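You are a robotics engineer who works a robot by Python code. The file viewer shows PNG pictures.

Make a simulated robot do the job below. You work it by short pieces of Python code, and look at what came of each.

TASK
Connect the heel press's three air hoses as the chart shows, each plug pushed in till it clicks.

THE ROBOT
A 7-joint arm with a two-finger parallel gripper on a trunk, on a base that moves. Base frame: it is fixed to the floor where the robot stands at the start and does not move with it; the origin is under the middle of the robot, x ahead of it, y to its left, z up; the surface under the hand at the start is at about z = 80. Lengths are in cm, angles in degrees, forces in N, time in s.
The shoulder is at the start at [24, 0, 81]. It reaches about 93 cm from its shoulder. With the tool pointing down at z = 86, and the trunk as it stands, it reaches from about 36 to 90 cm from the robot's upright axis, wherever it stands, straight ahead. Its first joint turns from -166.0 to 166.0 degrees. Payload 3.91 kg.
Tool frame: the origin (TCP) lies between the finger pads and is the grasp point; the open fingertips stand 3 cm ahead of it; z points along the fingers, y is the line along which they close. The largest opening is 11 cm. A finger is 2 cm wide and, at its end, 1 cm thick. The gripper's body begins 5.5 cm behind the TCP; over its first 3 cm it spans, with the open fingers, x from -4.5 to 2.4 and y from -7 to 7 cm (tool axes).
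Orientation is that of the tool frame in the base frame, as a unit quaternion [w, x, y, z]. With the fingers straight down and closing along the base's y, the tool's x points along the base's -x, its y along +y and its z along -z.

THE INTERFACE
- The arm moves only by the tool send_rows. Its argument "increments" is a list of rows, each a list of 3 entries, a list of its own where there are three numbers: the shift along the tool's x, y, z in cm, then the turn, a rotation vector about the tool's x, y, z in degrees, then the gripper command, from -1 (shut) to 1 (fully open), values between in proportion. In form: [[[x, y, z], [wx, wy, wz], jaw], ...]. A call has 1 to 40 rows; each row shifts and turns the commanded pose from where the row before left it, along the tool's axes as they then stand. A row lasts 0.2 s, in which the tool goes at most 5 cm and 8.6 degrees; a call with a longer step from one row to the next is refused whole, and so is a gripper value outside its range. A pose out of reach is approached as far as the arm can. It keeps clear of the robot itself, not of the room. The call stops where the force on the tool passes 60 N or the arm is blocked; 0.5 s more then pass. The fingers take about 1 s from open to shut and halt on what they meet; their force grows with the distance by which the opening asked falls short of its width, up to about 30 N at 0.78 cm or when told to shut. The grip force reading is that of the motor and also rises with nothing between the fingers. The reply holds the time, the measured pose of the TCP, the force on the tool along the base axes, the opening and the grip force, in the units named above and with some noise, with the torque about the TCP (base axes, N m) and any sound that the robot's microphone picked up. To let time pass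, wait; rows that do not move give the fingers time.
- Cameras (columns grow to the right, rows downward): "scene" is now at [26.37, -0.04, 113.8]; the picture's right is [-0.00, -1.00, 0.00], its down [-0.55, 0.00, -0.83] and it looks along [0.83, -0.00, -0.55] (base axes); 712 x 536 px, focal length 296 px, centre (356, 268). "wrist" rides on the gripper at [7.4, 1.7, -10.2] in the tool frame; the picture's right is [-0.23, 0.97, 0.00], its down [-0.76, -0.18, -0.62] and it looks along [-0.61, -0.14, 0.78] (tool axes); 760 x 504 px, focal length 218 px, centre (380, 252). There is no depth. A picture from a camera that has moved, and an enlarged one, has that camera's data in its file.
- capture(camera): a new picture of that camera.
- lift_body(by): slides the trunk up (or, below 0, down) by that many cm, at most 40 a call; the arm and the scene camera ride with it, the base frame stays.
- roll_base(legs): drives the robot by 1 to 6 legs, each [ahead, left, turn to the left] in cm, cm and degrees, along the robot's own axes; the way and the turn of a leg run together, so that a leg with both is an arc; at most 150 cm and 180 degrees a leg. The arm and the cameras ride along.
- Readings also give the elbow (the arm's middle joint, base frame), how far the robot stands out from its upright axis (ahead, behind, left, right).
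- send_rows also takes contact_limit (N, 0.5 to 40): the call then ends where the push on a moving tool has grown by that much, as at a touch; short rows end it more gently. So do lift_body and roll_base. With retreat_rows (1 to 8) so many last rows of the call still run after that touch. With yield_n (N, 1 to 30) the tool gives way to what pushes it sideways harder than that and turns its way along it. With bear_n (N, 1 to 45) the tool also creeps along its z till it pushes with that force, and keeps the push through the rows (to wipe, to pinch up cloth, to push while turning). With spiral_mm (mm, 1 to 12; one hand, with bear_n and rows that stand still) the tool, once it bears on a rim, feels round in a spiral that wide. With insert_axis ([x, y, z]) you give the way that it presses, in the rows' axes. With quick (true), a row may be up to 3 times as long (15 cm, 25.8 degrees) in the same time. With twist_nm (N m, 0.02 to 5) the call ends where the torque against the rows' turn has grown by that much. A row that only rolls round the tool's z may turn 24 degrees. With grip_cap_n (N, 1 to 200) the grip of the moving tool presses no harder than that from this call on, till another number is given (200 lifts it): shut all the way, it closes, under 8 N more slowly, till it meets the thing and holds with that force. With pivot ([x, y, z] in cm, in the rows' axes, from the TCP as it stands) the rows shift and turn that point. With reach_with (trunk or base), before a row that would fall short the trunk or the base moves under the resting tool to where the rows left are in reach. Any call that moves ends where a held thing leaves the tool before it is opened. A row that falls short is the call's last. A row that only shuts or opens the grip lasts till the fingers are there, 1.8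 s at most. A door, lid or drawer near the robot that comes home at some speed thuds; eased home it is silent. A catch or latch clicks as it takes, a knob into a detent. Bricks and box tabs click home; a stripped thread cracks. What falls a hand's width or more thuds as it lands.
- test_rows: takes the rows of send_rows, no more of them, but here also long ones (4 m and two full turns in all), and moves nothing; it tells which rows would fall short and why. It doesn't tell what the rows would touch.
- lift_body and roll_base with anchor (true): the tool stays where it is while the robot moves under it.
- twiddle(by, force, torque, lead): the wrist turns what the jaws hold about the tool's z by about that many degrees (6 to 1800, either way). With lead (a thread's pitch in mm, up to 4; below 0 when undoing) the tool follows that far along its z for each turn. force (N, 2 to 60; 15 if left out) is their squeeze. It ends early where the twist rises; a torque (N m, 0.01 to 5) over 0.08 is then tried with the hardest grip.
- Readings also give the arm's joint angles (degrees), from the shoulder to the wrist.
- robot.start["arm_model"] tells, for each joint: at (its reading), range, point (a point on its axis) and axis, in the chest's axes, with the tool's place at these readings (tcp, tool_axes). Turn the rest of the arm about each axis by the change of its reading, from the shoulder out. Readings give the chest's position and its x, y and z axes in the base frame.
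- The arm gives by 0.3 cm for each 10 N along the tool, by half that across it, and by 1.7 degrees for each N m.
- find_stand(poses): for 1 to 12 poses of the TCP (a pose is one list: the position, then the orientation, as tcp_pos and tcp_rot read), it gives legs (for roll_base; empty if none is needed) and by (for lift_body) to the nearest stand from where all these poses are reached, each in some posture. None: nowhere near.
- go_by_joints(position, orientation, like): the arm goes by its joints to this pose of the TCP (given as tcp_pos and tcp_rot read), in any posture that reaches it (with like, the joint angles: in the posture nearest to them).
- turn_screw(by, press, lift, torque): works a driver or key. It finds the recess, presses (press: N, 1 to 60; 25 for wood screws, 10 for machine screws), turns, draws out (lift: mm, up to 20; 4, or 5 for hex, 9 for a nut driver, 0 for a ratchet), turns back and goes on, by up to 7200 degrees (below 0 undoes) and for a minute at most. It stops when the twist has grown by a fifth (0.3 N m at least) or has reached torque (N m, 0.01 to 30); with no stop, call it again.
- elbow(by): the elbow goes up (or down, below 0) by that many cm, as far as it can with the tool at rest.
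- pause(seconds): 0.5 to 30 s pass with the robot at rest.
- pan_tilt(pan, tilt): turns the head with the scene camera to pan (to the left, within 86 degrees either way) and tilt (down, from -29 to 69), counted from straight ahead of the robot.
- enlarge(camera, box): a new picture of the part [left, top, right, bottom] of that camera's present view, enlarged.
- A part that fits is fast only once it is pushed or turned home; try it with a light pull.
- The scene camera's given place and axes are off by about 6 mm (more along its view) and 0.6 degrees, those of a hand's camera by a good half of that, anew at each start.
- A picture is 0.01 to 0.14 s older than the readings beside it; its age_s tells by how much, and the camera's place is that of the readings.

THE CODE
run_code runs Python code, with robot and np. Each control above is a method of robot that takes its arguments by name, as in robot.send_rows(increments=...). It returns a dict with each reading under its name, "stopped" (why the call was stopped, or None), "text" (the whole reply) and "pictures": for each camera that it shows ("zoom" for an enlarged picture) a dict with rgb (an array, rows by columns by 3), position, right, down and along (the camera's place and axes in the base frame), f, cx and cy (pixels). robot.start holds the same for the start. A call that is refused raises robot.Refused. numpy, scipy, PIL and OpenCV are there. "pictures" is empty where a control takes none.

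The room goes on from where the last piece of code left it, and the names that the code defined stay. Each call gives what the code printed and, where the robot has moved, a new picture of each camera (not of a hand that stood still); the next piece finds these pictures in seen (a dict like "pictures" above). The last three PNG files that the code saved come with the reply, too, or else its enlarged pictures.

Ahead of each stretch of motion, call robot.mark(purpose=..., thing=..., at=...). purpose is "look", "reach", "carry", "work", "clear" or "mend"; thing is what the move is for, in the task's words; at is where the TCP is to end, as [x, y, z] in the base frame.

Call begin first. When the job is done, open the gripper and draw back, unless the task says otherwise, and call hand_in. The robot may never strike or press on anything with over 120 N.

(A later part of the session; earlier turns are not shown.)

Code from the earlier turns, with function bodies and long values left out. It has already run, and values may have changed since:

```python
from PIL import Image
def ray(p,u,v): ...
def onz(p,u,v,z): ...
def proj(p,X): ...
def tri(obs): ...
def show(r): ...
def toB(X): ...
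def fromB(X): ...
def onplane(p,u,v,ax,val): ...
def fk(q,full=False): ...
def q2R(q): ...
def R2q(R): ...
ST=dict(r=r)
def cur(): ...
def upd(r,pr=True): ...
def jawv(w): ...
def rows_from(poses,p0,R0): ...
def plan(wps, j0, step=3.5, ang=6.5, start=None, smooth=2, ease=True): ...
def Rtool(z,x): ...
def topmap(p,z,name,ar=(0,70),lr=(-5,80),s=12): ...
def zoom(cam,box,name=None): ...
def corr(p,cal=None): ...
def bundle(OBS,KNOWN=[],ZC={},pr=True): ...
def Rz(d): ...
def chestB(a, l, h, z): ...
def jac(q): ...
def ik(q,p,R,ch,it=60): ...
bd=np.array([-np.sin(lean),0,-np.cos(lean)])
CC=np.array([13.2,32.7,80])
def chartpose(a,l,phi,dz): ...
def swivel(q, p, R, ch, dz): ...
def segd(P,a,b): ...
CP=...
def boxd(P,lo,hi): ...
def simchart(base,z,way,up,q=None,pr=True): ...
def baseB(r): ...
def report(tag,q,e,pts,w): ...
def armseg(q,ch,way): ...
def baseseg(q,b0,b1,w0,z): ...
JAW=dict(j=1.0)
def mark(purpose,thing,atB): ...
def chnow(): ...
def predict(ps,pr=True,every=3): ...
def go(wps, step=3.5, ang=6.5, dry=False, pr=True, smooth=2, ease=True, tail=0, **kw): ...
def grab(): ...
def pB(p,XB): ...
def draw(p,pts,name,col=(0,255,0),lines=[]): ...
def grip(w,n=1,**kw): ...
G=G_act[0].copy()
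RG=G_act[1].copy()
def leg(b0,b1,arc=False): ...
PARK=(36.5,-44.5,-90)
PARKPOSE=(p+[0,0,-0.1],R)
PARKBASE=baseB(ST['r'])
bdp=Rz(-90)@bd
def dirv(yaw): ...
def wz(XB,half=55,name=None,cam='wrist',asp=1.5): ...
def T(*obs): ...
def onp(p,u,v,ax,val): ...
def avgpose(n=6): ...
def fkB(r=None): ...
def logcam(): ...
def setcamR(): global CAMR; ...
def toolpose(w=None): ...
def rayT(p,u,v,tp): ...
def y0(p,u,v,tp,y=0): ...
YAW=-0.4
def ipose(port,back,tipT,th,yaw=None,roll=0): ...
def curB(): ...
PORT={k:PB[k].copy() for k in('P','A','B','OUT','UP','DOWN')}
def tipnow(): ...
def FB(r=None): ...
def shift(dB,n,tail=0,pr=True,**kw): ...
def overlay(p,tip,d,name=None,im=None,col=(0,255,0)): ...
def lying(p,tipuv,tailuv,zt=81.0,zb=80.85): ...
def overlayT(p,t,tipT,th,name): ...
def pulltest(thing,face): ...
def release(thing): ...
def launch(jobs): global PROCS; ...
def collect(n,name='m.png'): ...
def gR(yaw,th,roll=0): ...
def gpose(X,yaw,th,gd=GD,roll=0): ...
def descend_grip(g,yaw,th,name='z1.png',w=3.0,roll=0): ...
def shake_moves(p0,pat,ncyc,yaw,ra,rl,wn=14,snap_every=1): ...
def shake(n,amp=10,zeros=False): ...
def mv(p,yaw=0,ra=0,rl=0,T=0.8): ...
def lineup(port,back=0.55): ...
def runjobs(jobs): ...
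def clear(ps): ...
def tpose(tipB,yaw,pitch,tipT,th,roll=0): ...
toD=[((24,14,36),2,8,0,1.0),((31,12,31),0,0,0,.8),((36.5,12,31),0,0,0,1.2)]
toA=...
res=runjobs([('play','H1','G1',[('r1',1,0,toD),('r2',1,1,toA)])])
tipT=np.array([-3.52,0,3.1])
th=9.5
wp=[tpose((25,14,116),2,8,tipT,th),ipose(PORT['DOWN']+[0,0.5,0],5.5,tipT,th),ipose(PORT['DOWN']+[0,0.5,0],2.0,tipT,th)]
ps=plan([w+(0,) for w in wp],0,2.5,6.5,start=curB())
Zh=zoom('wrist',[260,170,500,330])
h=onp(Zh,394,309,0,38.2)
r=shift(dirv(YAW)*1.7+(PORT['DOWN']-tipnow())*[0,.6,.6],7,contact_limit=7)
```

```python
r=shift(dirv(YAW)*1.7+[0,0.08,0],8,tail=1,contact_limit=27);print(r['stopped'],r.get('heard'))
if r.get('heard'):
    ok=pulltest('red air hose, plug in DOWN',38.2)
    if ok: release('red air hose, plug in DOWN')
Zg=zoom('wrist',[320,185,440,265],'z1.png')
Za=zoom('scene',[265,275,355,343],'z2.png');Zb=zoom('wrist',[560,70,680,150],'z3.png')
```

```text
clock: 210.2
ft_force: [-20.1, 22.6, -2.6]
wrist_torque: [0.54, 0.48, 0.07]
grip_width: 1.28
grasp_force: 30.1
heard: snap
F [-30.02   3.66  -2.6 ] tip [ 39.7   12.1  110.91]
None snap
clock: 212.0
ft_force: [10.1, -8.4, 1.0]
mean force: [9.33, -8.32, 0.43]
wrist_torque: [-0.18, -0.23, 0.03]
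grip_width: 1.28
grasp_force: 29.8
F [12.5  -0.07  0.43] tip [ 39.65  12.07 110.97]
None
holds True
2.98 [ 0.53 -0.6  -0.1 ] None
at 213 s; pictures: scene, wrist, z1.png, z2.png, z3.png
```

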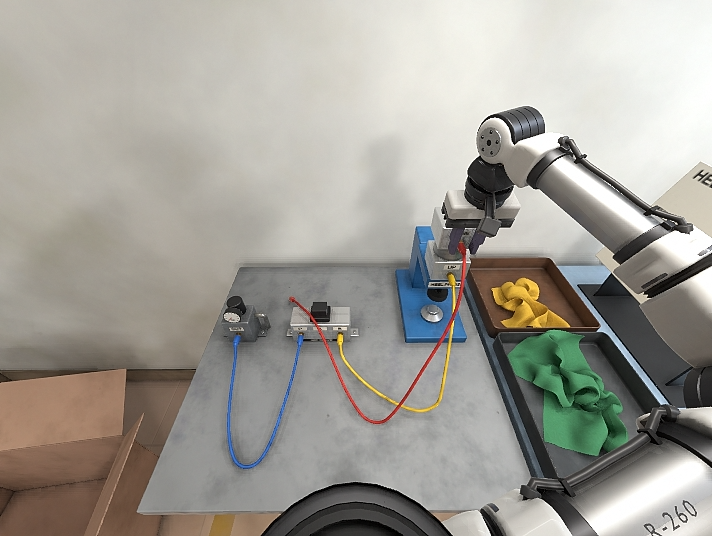

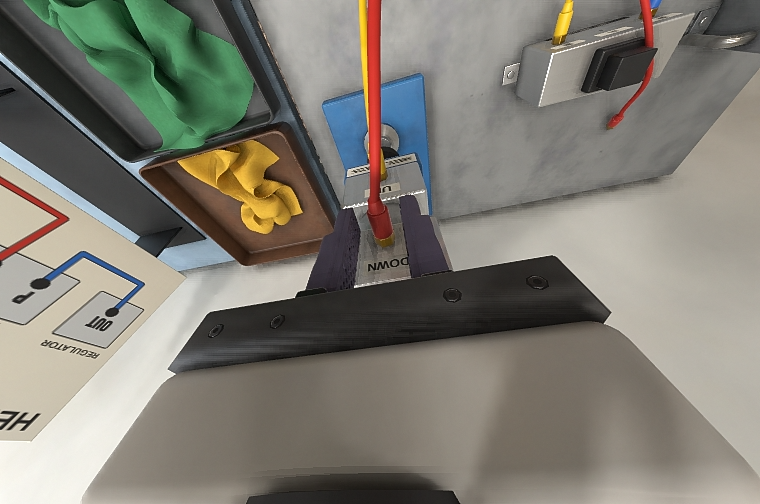

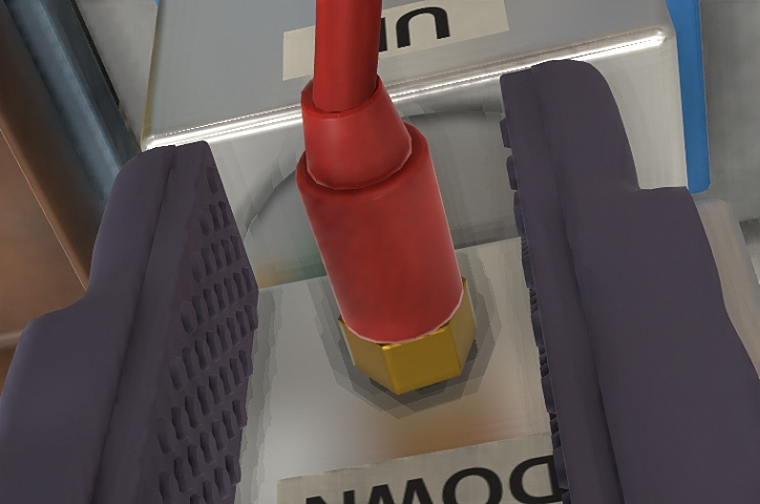

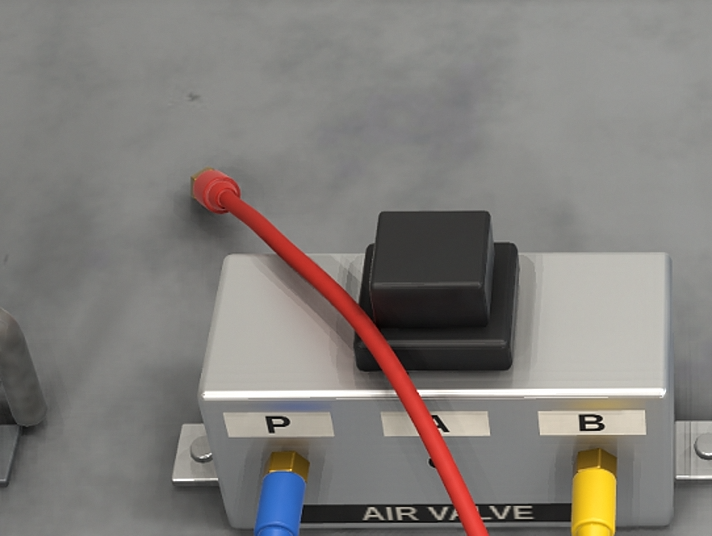

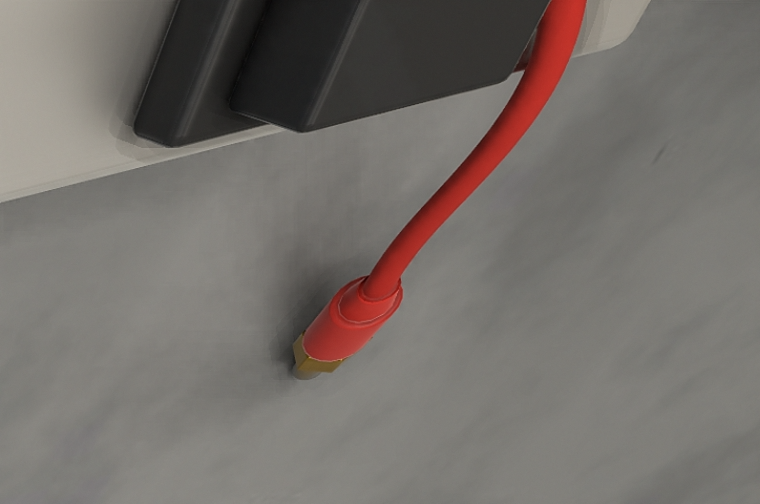

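```python
tail,e=T((Za,226,197),(Zb,380,289));nut,e2=T((Za,206,185),(Zb,326,346));print(tail,e,nut,e2,onp(Zb,305,368,2,80.4))
tp_=onp(Zb,305,368,2,80.4);d=(tp_-tail);print(np.linalg.norm(d));d/=np.linalg.norm(d);tip=tail+d*5.1
yaw=np.degrees(np.arctan2(d[1],d[0]));slope=np.degrees(np.arcsin(-d[2]));print(tip,yaw,slope)
overlay(Za,tip,d,'z1.png');overlay(Zb,tip,d,'z2.png')
```

```text
[47.47 50.78 83.42] [0.03, 0.03] [49.95 52.19 81.27] [0.07, 0.07] [50.89 52.65 80.4 ]
4.922835541717078
[51.01 52.72 80.29] 28.685507357235117 37.81997130404417
at 213 s; pictures: z1.png, z2.png
```

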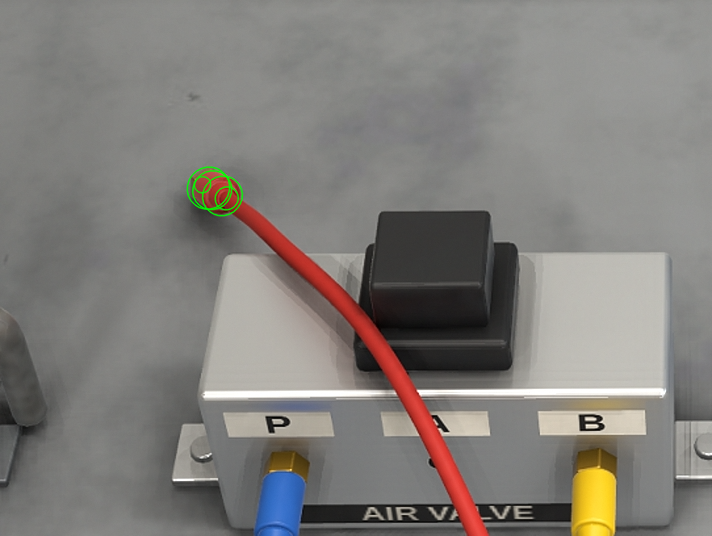

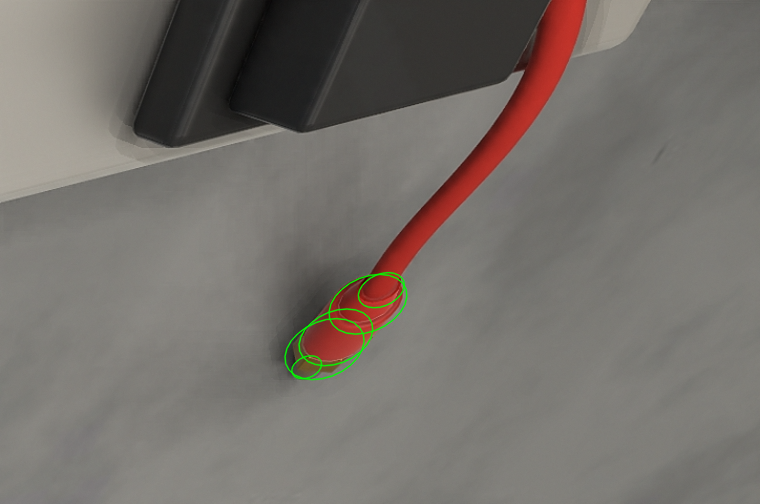

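```python
g=tip-d*3.45;THT=-12
p,R=toolpose()
def gp(off): 
    P_,R_=gpose(g,yaw,THT,gd=2.0);return P_-R_[:,2]*off,R_
wp=[(p-R[:,2]*5+[-1,0,0],R,3.0),gpose([34,28,116],10,4)+(3.0,),gpose([44,48,102],yaw,THT+4)+(3.2,),gp(10)+(3.2,),gp(5.5)+(3.2,)]
ps=plan([(w[0],w[1],0) for w in wp+[gp(0)]],0,3,6.5,start=curB());clear(ps);print(robot.test_rows(increments=rows_from(ps,*curB())[:40])['text'])
```

```text
2 [ 34.  14. 118.] [ 77. 104. -69. 101. 104. -99.  27.] err 0.0 elb [ -1.   0. 126.] [40.9 23.5 15.2  3.6]
5 [ 34.  22. 119.] [  70.  107.  -69.  103.  108. -101.   33.] err 0.0 elb [  3.   2. 128.] [37.5 24.3 16.8  4.8]
8 [ 35.  30. 117.] [  59.  108.  -72.  103.  110. -100.   36.] err 0.0 elb [  8.   6. 129.] [32.4 23.4 19.4 11. ]
11 [ 38.  37. 113.] [ 47. 106. -80.  97. 108. -99.  35.] err 0.0 elb [ 14.  11. 127.] [26.3 20.  22.3 14.4]
14 [ 42.  43. 108.] [ 33. 103. -86.  86. 105. -99.  30.] err 0.0 elb [ 20.  17. 125.] [20.8 17.7 27.6 20.8]
17 [ 45.  49. 103.] [ 20.  99. -92.  72. 102. -99.  23.] err 0.0 elb [ 23.  24. 122.] [18.2 17.6 33.2 26.6]
20 [49. 52. 96.] [  8.  93. -96.  52.  99. -98.  15.] err 0.0 elb [ 24.  31. 118.] [20.4 20.4 36.8 29.5]
23 [50. 52. 88.] [  6.  87. -99.  47.  96. -93.  13.] err 0.0 elb [ 24.  33. 114.] [21.6 21.6 36.6 29.9]
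25 [49. 52. 84.] [   7.   84. -101.   48.   95.  -90.   13.] err 0.0 elb [ 24.  33. 112.] [21.4 21.4 36.2 30. ]
min ua,fa,wr,hand [18.18 17.44 12.21  2.55]
every row is in reach
at 213 s; pictures: scene, wrist
```

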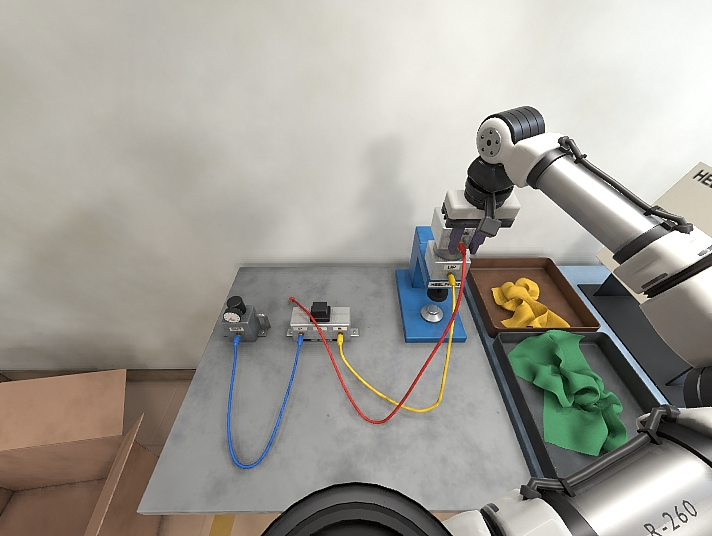

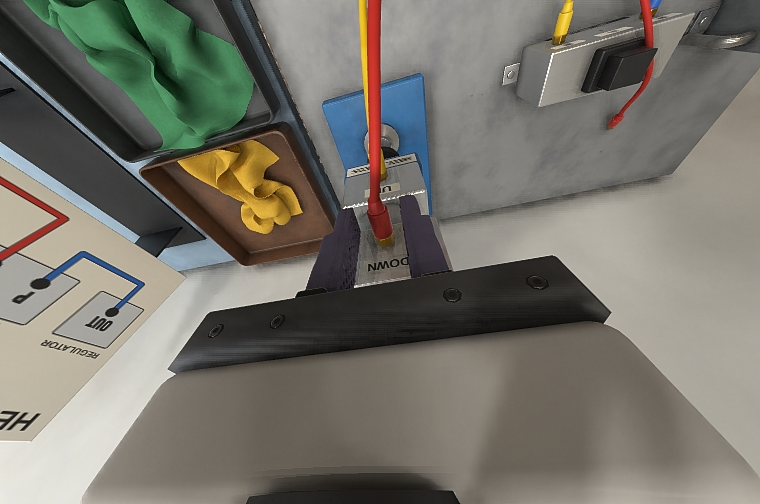

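```python
mark('reach','red air hose, second plug',gp(0)[0])
r=go(wp,step=3,smooth=1)
Zc=wz(g,50);overlay(Zc,tip,d,'z1.png')
Zd=wz(g,34,cam='scene');overlay(Zd,tip,d,'z2.png')
Image.fromarray(Zc['rgb']).save('z3.png')
```

```text
stopped None
clock: 218.1
tcp_pos: [123.16, 3.04, 89.83]
tcp_rot: [-0.103, 0.111, 0.988, 0.011]
ft_force: [0.1, 0.3, 0.5]
wrist_torque: [-0.06, -0.01, 0.0]
grip_width: 3.16
grasp_force: 0.1
joint angles: [5.6, 87.4, -98.1, 46.6, 96.2, -94.0, 12.3]
elbow: [91.85, 5.97, 114.19]
joints allow a turn about the tool's z of: [160.0, -180.0]
trunk travel left (down, up): [-67.9, 0.3]
robot x, y, heading: [46.65, 45.83, -41.3]
stands out: [95.1, 34.0, 34.0, 34.0]
chest position: [57.19, 36.5, 116.56]
chest axes: [[0.7496, -0.6619, 0.0001], [0.6619, 0.7496, 0.0], [-0.0001, 0.0001, 1.0]]
head pan, tilt: [0.0, 41.9]
tcpB [49.97 51.98 89.83] elbowB [ 24.55  33.47 114.19]
at 218 s; pictures: scene, wrist, z1.png, z2.png, z3.png
```

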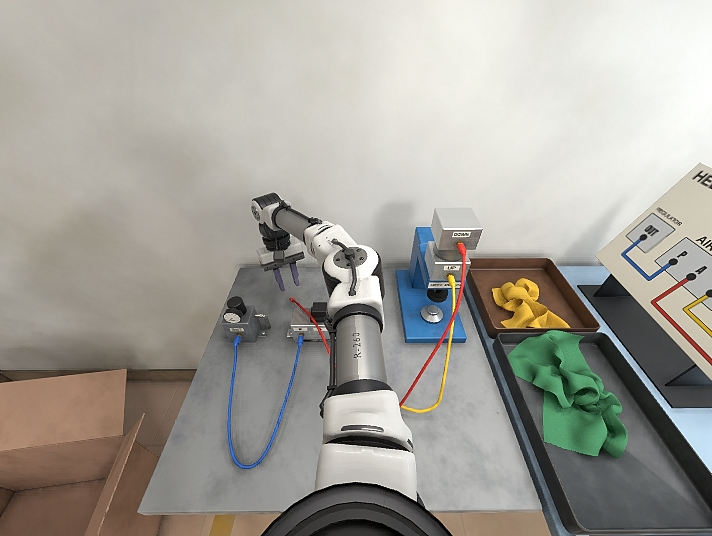

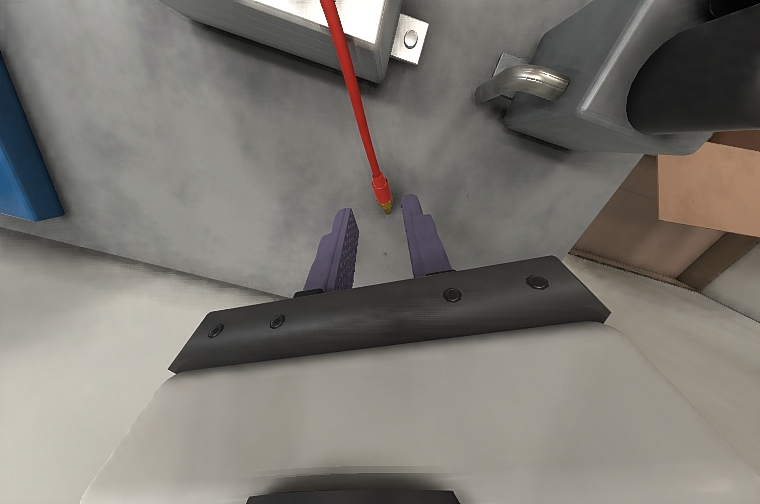

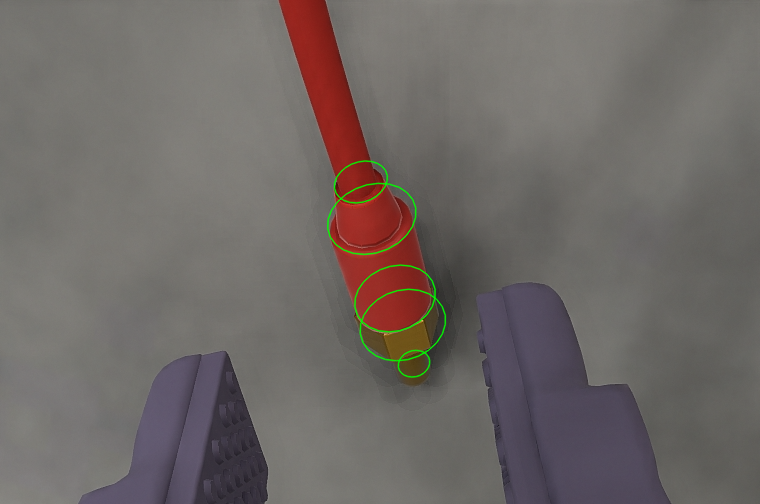

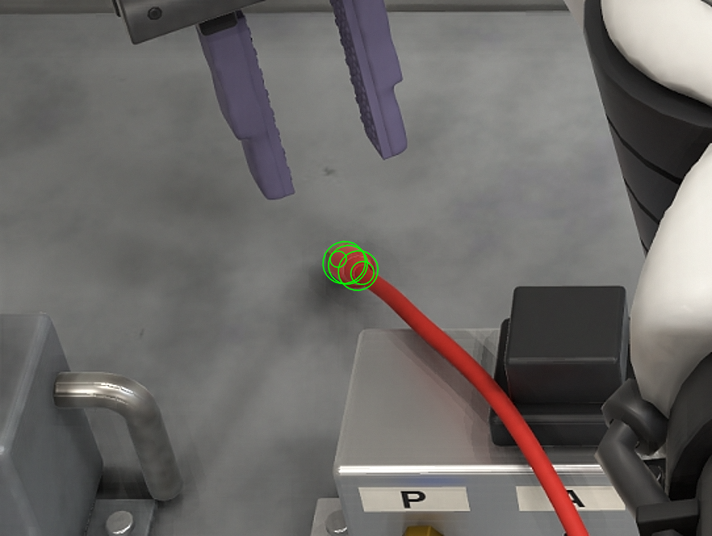

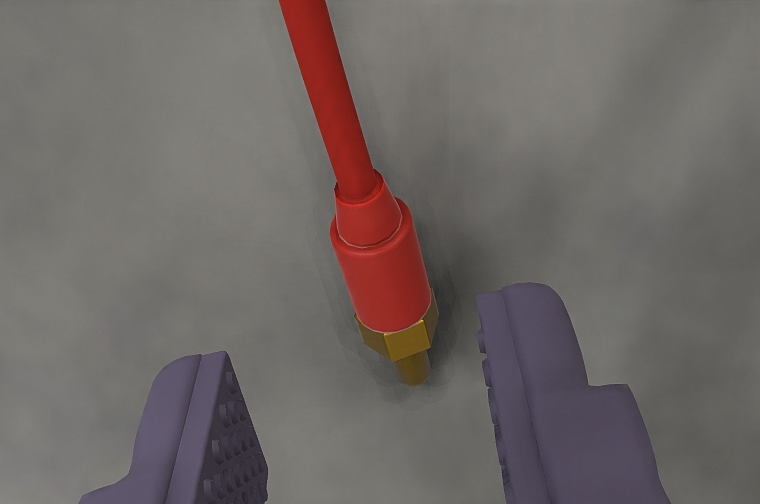

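```python
tail,e=T((Zc,359,186),(Zd,358,271),(Zb,380,289));tp_=onp(Zc,415,376,2,80.35);d=tp_-tail;print(tail,e,tp_,np.linalg.norm(d));d/=np.linalg.norm(d);tip=tail+d*5.1
yaw=np.degrees(np.arctan2(d[1],d[0]));slope=np.degrees(np.arcsin(-d[2]));print(tip,yaw,slope)
g=tip-d*3.45
go([gp(0)+(3.0,)],step=1.5,pr=False);print(FB())
Zg=zoom('wrist',[320,185,440,265],'z1.png')
JAW['j']=-1.0;r=robot.send_rows(increments=[[[0,0,0],[0,0,0],-1.0]]*2);ST['r']=r;print('width',r['grip_width'],'F',FB(),r['joint angles'])
Zg7=zoom('wrist',[320,185,440,265],'z2.png')
t=toolpose();print('tipT',t[1].T@(tip-t[0]),'pitch',np.degrees(np.arcsin((t[1].T@d)[2])))
```

```text
[47.53 50.85 83.39] [0.07, 0.09, 0.06] [51.1  52.73 80.35] 5.0553269289659175
[51.13 52.75 80.32] 27.813827657912825 36.89790337866852
[-0.58 -0.25 -1.3 ]
width 1.25 F [-0.18  0.14  0.14] [6.6, 82.5, -98.6, 48.0, 93.0, -90.1, 13.9]
tipT [-3.18 -0.07  3.35] pitch 24.956481670025536
at 221 s; pictures: scene, wrist, z1.png, z2.png
```

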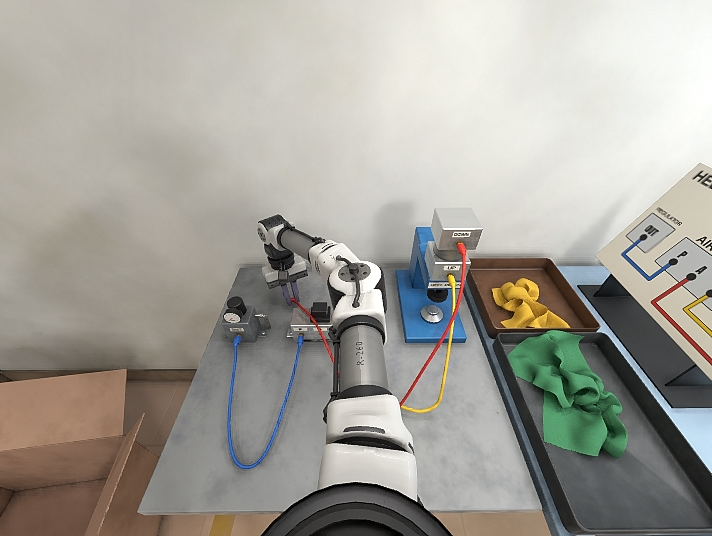

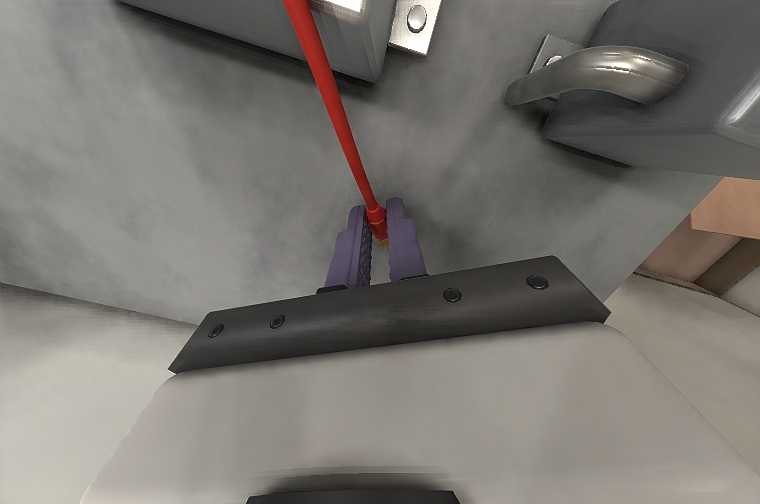

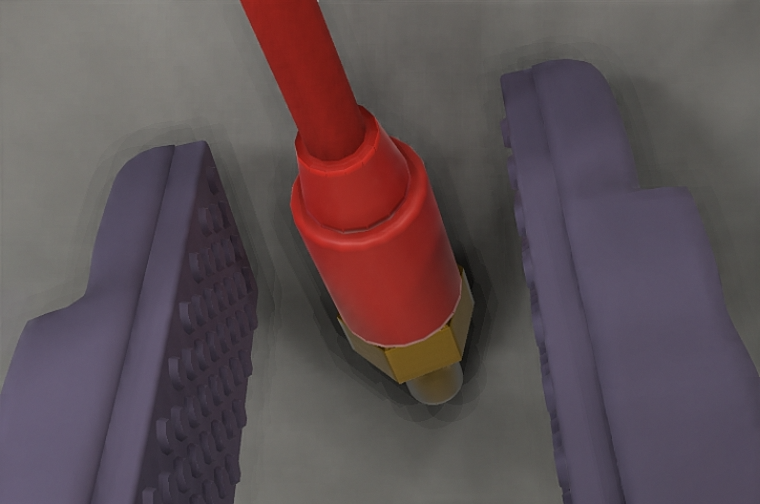

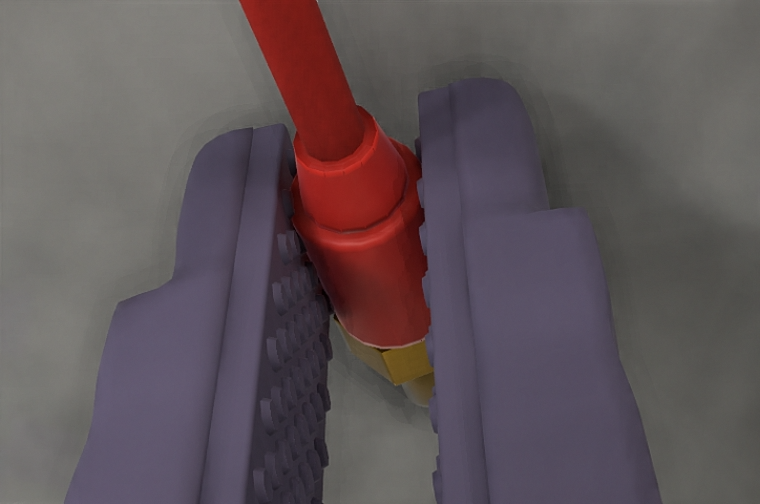

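```python
tipT=np.array([-3.18,0,3.42]);th=25
wp=[tpose((51,52,91),24,-25,tipT,th),tpose((43,46,99),8,-5,tipT,th),tpose((31,43,97),0,0,tipT,th),tpose((29,42.4,88),0,0,tipT,th),ipose(PORT['A']+[0,0.45,0],4.5,tipT,th),ipose(PORT['A']+[0,0.45,0],2.0,tipT,th)]
ps=plan([(w[0],w[1],0) for w in wp],0,2.7,6.5,start=curB());print(robot.test_rows(increments=rows_from(ps,*curB())[:40])['text'])
mark('carry','red air hose, plug to valve A',wp[-1][0])
r=go(wp,step=2.7,smooth=1);print(tipnow())
Zg=zoom('wrist',[320,185,440,265],'z1.png')
Zh=zoom('wrist',[260,170,500,330]);draw(Zh,[PORT['A']],'z2.png',(255,0,0))
```

```text
every row is in reach
stopped None
clock: 225.9
tcp_pos: [101.29, 9.66, 85.72]
tcp_rot: [0.2, 0.349, 0.913, -0.075]
ft_force: [-0.9, -0.2, -0.4]
wrist_torque: [0.01, 0.02, 0.03]
grip_width: 1.25
grasp_force: 29.7
joint angles: [48.0, 92.0, -112.6, 132.2, 49.9, -72.1, 94.6]
elbow: [68.24, -5.85, 116.22]
joints allow a turn about the tool's z of: [150.0, -290.0]
trunk travel left (down, up): [-67.9, 0.3]
robot x, y, heading: [46.65, 45.83, -41.3]
stands out: [67.0, 34.0, 34.0, 34.0]
chest position: [57.2, 36.52, 116.31]
chest axes: [[0.7496, -0.6619, 0.0], [0.6619, 0.7496, 0.0], [0.0, 0.0, 1.0]]
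head pan, tilt: [0.0, 41.9]
tcpB [29.19 42.48 85.72] elbowB [ 14.66   8.99 116.22]
[33.5  42.46 83.93]
at 226 s; pictures: scene, wrist, z1.png, z2.png
```

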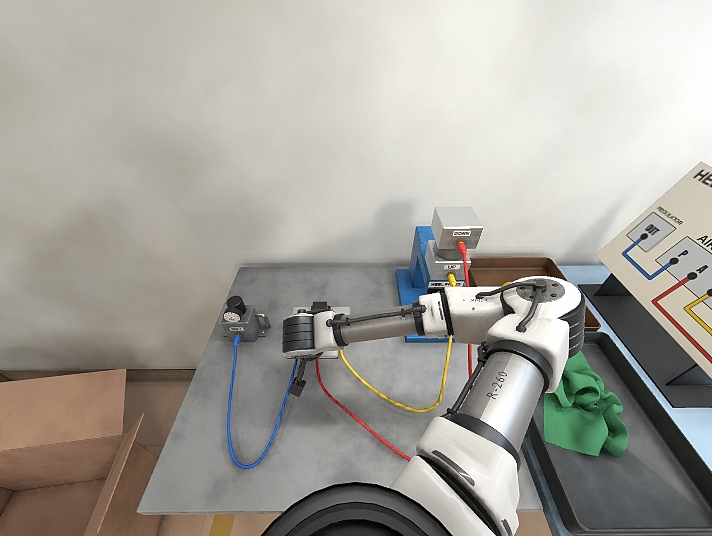

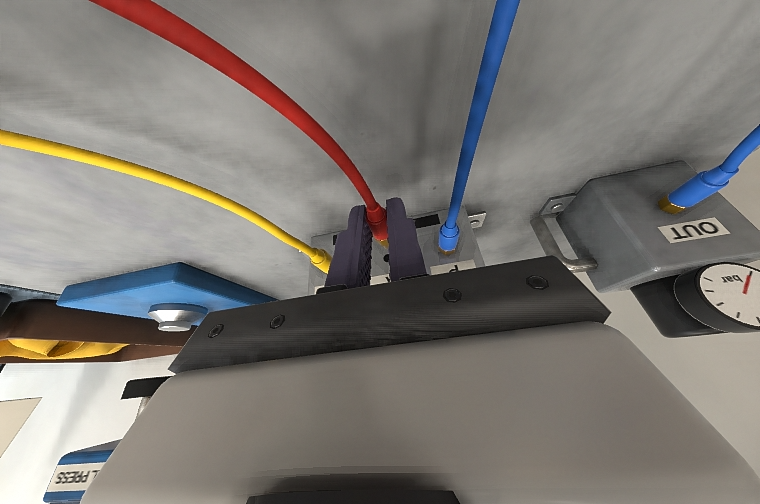

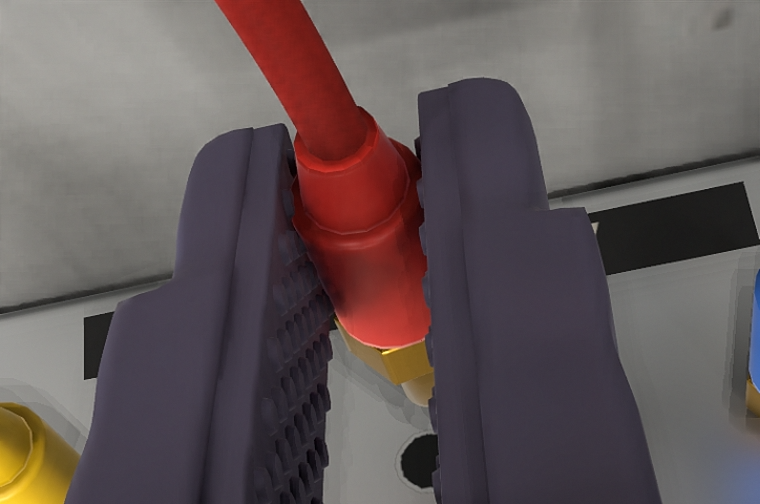

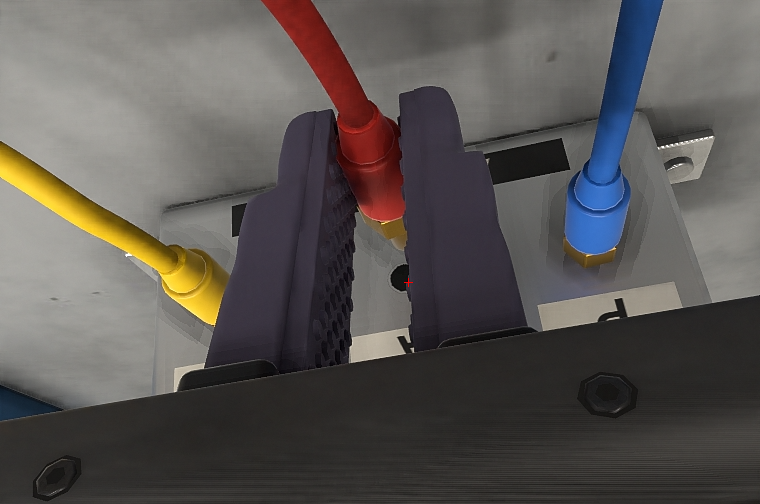

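```python
print(tipnow(), PORT, tipT, th, YAW)
print(onp(Zg,427,460,0,35.37))
Z1=zoom('wrist',[320,185,440,265],'z1.png')
```

```text
[33.5  42.46 83.93] {'P': array([35.37, 46.97, 84.04]), 'A': array([35.37, 42.  , 84.04]), 'B': array([35.37, 37.  , 84.04]), 'OUT': array([35.45, 63.  , 84.02]), 'UP': array([ 38.17,  11.91, 101.98]), 'DOWN': array([ 38.2 ,  12.01, 111.11])} [-3.18  0.    3.42] 25 -0.4
[35.37 41.91 83.88]
at 226 s; pictures: z1.png
```

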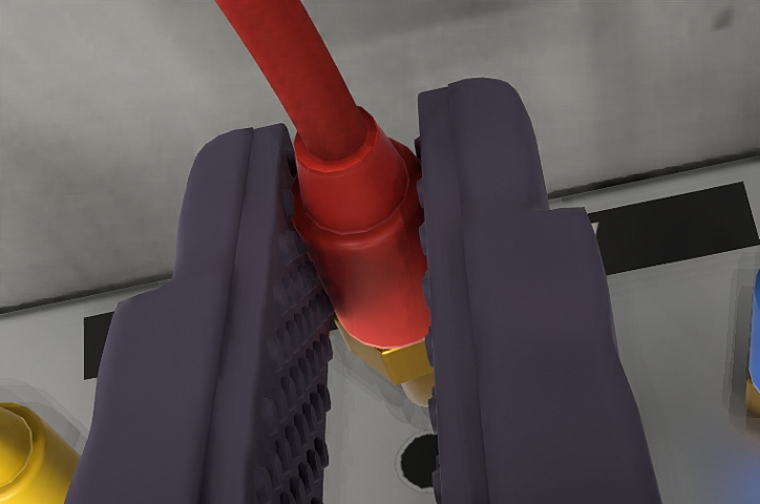

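```python
PORT['A']=np.array([35.37,42.0,84.04])
mark('work','red hose plug into valve port A',toolpose()[0]+[3.3,-0.4,0.1])
r=lineup(PORT['A'],0.7);print(tipnow(),FB())
r=shift(dirv(YAW)*1.7+(PORT['A']-tipnow())*[0,.6,.6],7,contact_limit=7)
Z1=zoom('wrist',[320,185,440,265],'z1.png')
```

```text
[34.7  41.93 84.05] [-0.46  0.53  0.5 ]
clock: 228.5
ft_force: [-5.1, 2.8, 0.6]
wrist_torque: [0.05, 0.07, -0.08]
grip_width: 1.25
grasp_force: 30.7
F [-5.68 -1.27  0.6 ] tip [36.07 41.97 84.13]
at 229 s; pictures: scene, wrist, z1.png
```

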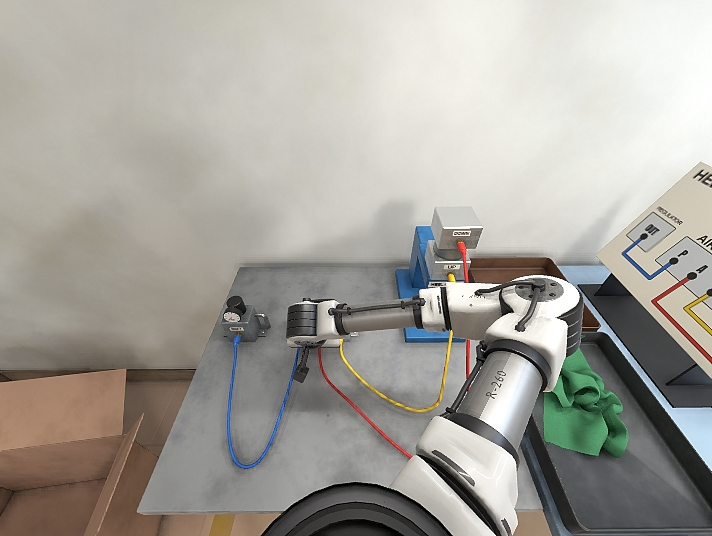

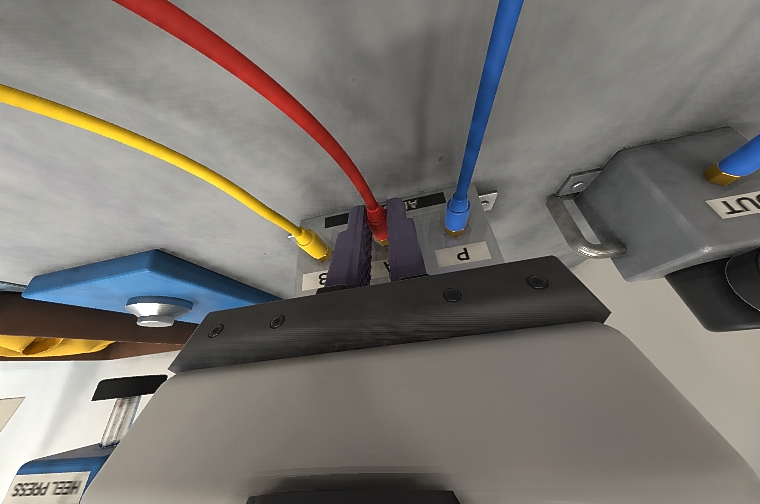

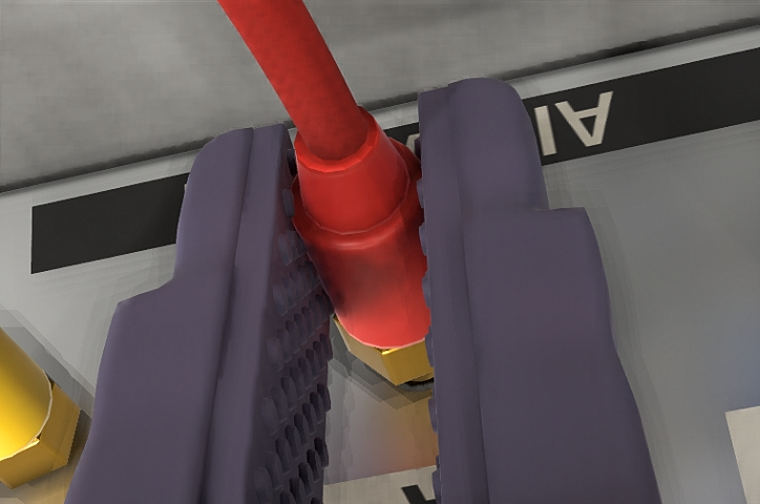

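```python
r=shift(dirv(YAW)*1.65,8,tail=1,contact_limit=26)
print(r.get('heard'))
if r.get('heard') and 'snap' in str(r.get('heard')):
    ok=pulltest('red hose plug in valve port A',35.37)
Z1=zoom('wrist',[320,185,440,265],'z1.png')
```

```text
clock: 230.5
ft_force: [-24.5, 16.4, 1.8]
wrist_torque: [0.19, 0.27, -0.11]
grip_width: 1.24
grasp_force: 29.9
heard: snap
F [-29.22  -3.9    1.8 ] tip [36.77 42.04 84.02]
snap
clock: 232.4
ft_force: [9.1, -6.7, 1.2]
mean force: [8.6, -5.99, 1.07]
wrist_torque: [-0.14, -0.13, 0.08]
grip_width: 1.24
grasp_force: 30.8
F [10.41  1.19  1.07] tip [36.82 41.98 84.04]
None
holds True
at 232 s; pictures: scene, wrist, z1.png
```

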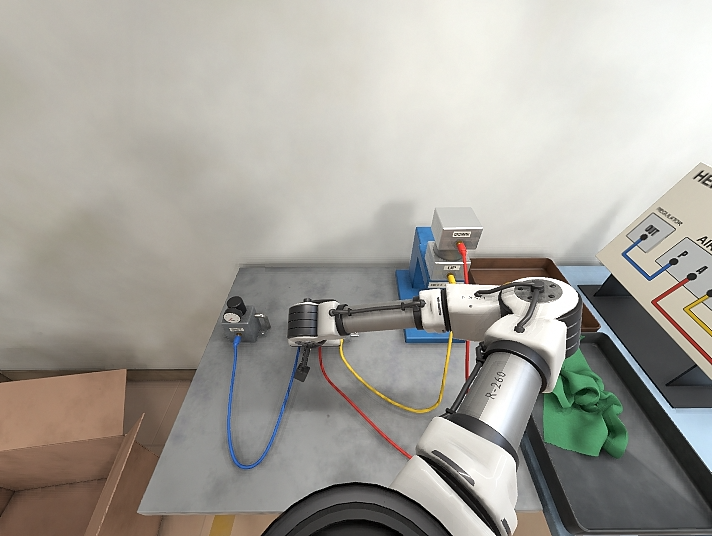

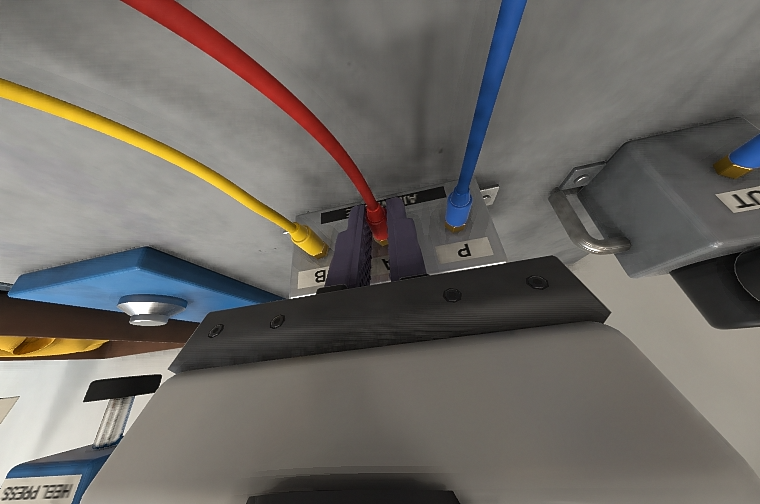

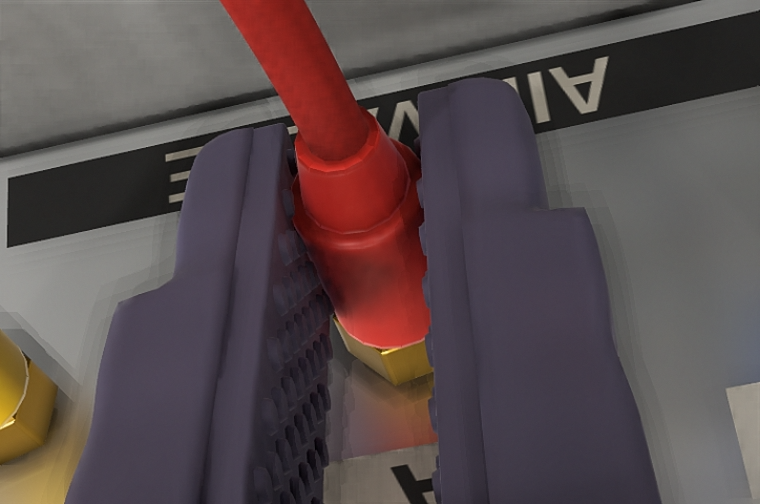

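```python
print(PARK,PARKPOSE,PARKBASE,bdp,bd)
print(toolpose(),baseB(ST['r']))
print(ST['r']['text'])
```

```text
(36.5, -44.5, -90) (array([ 36.29, -47.3 , 118.04]), array([[-0.96,  0.  ,  0.28],
       [ 0.09,  0.95,  0.3 ],
       [-0.26,  0.31, -0.91]])) (np.float64(-36.056395743786396), np.float64(-38.973591391703465), 0.5) [-0.    0.3  -0.95] [-0.3   0.   -0.95]
(array([32.47, 41.99, 85.73]), array([[-0.9 ,  0.  ,  0.44],
       [ 0.  ,  1.  , -0.  ],
       [-0.44,  0.  , -0.9 ]])) (np.float64(-35.69962944165365), np.float64(33.47692425729424), 0.10000000000000142)
clock: 232.4
tcp_pos: [103.59, 7.25, 85.69]
tcp_rot: [0.209, 0.348, 0.911, -0.078]
ft_force: [9.1, -6.7, 1.2]
mean force: [8.6, -5.99, 1.07]
wrist_torque: [-0.14, -0.13, 0.08]
grip_width: 1.24
grasp_force: 30.8
joint angles: [47.6, 91.5, -111.9, 127.4, 50.2, -70.0, 90.9]
elbow: [68.72, -6.18, 116.04]
joints allow a turn about the tool's z of: [150.0, -290.0]
trunk travel left (down, up): [-67.9, 0.3]
robot x, y, heading: [46.66, 45.82, -41.3]
stands out: [70.3, 34.0, 34.0, 34.0]
chest position: [57.31, 36.38, 116.56]
chest axes: [[0.7496, -0.6619, -0.0006], [0.6619, 0.7496, -0.0001], [0.0005, -0.0004, 1.0]]
head pan, tilt: [0.0, 41.9]
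at 232 s; pictures: none, as the robot has not moved
```

```python
p0,R0=toolpose()
b_now=np.array(baseB(ST['r']));bP=np.array(PARKBASE,float)
pre=PARKPOSE[0]-bdp*11
off=np.array([b_now[0]-bP[0],b_now[1]-bP[1],0])
Wout=[(p0-R0[:,2]*7,R0,3.0),(np.array([27,38,108]),R0,3.0),(pre+off,PARKPOSE[1],3.6)]
print(pre,pre+off)
ps=go(Wout,dry=True);clear(ps)
print(G,CC,RG,CP.shape,CP.min(0),CP.max(0))
```

```text
[ 36.29 -50.57 128.54] [ 36.65  21.88 128.54]
2 [30. 42. 92.] [  52.   98. -104.  136.   59.  -74.   91.] err 0.0 elb [ 13.   8. 120.] wr [ 21.  42. 111.]
5 [ 28.  39. 102.] [ 60. 105. -88. 140.  75. -76.  85.] err 0.0 elb [  9.   5. 126.] wr [ 19.  40. 120.]
8 [ 28.  36. 111.] [ 70. 108. -73. 135.  92. -78.  71.] err 0.0 elb [  3.   3. 128.] wr [ 20.  35. 129.]
11 [ 32.  30. 118.] [ 74. 105. -65. 121. 105. -83.  54.] err 0.0 elb [  1.   1. 128.] wr [ 24.  27. 137.]
14 [ 35.  24. 125.] [ 73. 106. -60. 102. 114. -91.  41.] err 0.0 elb [  2.   2. 128.] wr [ 29.  19. 144.]
16 [ 37.  22. 129.] [ 70. 107. -59.  92. 117. -95.  36.] err 0.0 elb [  3.   3. 129.] wr [ 31.  16. 147.]
17 every row is in reach
2 [30. 42. 92.] [  52.   98. -104.  136.   59.  -74.   91.] err 0.0 elb [ 13.   8. 120.] [25.1 22.3 28.1 20.8]
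5 [ 28.  39. 102.] [ 60. 105. -88. 140.  75. -76.  85.] err 0.0 elb [  9.   5. 126.] [31.1 25.9 27.8 20.3]
8 [ 28.  36. 111.] [ 70. 108. -73. 135.  92. -78.  71.] err 0.0 elb [  3.   3. 128.] [37.2 28.1 24.7 16.6]
11 [ 32.  30. 118.] [ 74. 105. -65. 121. 105. -83.  54.] err 0.0 elb [  1.   1. 128.] [39.6 27.3 21.  12. ]
14 [ 35.  24. 125.] [ 73. 106. -60. 102. 114. -91.  41.] err 0.0 elb [  2.   2. 128.] [39.  29.3 22.3  9.2]
16 [ 37.  22. 129.] [ 70. 107. -59.  92. 117. -95.  36.] err 0.0 elb [  3.   3. 129.] [38.2 30.5 24.5 10.3]
min ua,fa,wr,hand [23.35 20.88 20.86  9.18]
[ 15.89  32.57 118.17] [13.2 32.7 80. ] [[-0.09 -0.95 -0.29]
 [-0.96  0.    0.28]
 [-0.26  0.31 -0.91]] (404, 3) [ 5.8 11.4 80. ] [ 20.6  54.  119.4]
at 232 s; pictures: scene, wrist
```

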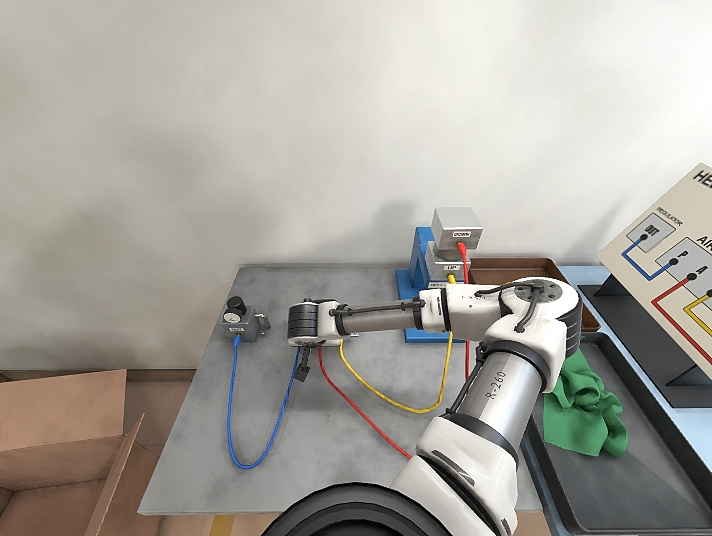

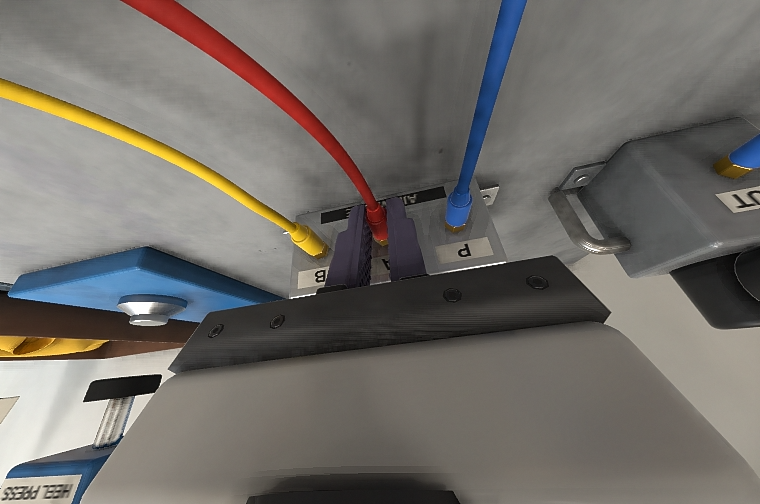

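```python
release('red hose plug in valve port A')
p0,R0=toolpose()
Wout=[(p0-R0[:,2]*7,R0,3.0),(np.array([27,38,108]),R0,3.0),(pre+off,PARKPOSE[1],3.6)]
mark('clear','red hose plug; up toward the chart stand',pre+off)
r=go(Wout)
```

```text
2.96 [-0.06 -0.99 -0.1 ] None
stopped None
clock: 237.2
tcp_pos: [93.12, -10.7, 128.56]
tcp_rot: [0.183, 0.368, 0.906, 0.097]
ft_force: [0.5, 0.7, 0.0]
wrist_torque: [0.0, 0.01, 0.0]
grip_width: 3.54
grasp_force: 0.0
joint angles: [69.8, 107.0, -58.7, 91.0, 116.6, -96.3, 36.1]
elbow: [55.51, -2.79, 128.4]
joints allow a turn about the tool's z of: [70.0, -210.0]
trunk travel left (down, up): [-67.9, 0.3]
robot x, y, heading: [46.65, 45.83, -41.3]
stands out: [74.9, 34.0, 34.0, 37.3]
chest position: [57.15, 36.4, 116.43]
chest axes: [[0.7496, -0.6619, 0.0], [0.6619, 0.7496, -0.0001], [0.0001, 0.0, 1.0]]
head pan, tilt: [0.0, 41.9]
tcpB [ 36.53  21.81 128.56] elbowB [  3.09   2.87 128.4 ]
at 237 s; pictures: scene, wrist
```

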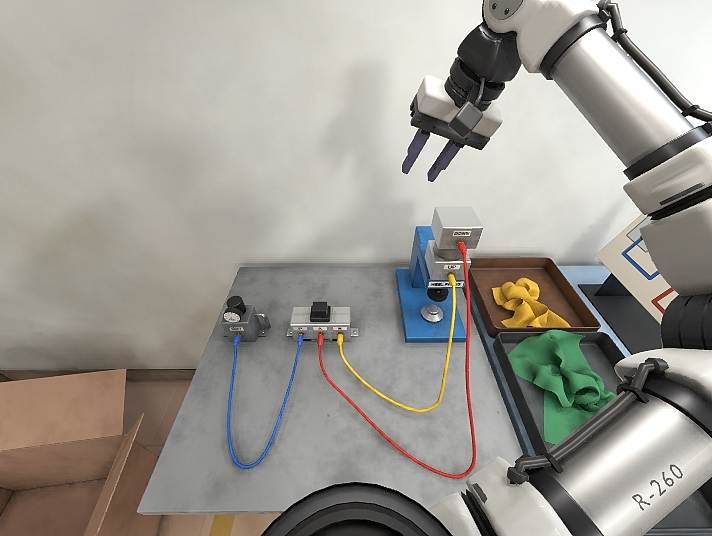

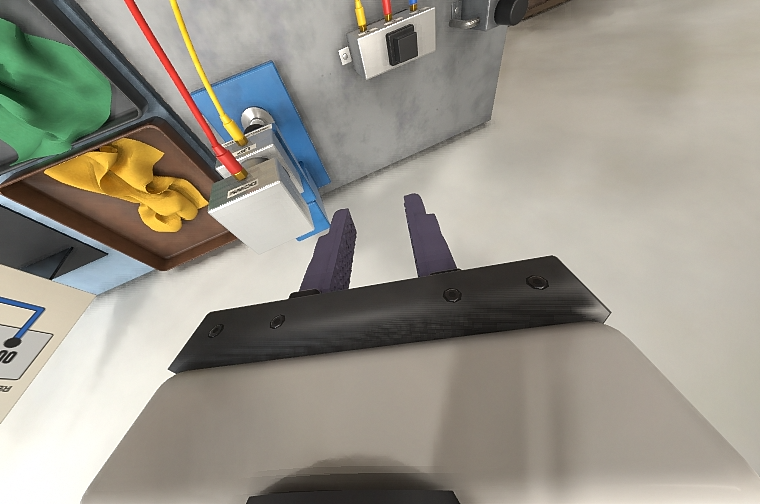

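```python
SA=seen['scene'];SA['cam']='s'
ZA1=zoom('scene',[200,230,520,500],'a1.png')
ZA2=zoom('scene',[210,285,370,375],'a2.png')
ZA3=zoom('scene',[400,200,530,300],'a3.png')
```

```text
at 237 s; pictures: a1.png, a2.png, a3.png
```

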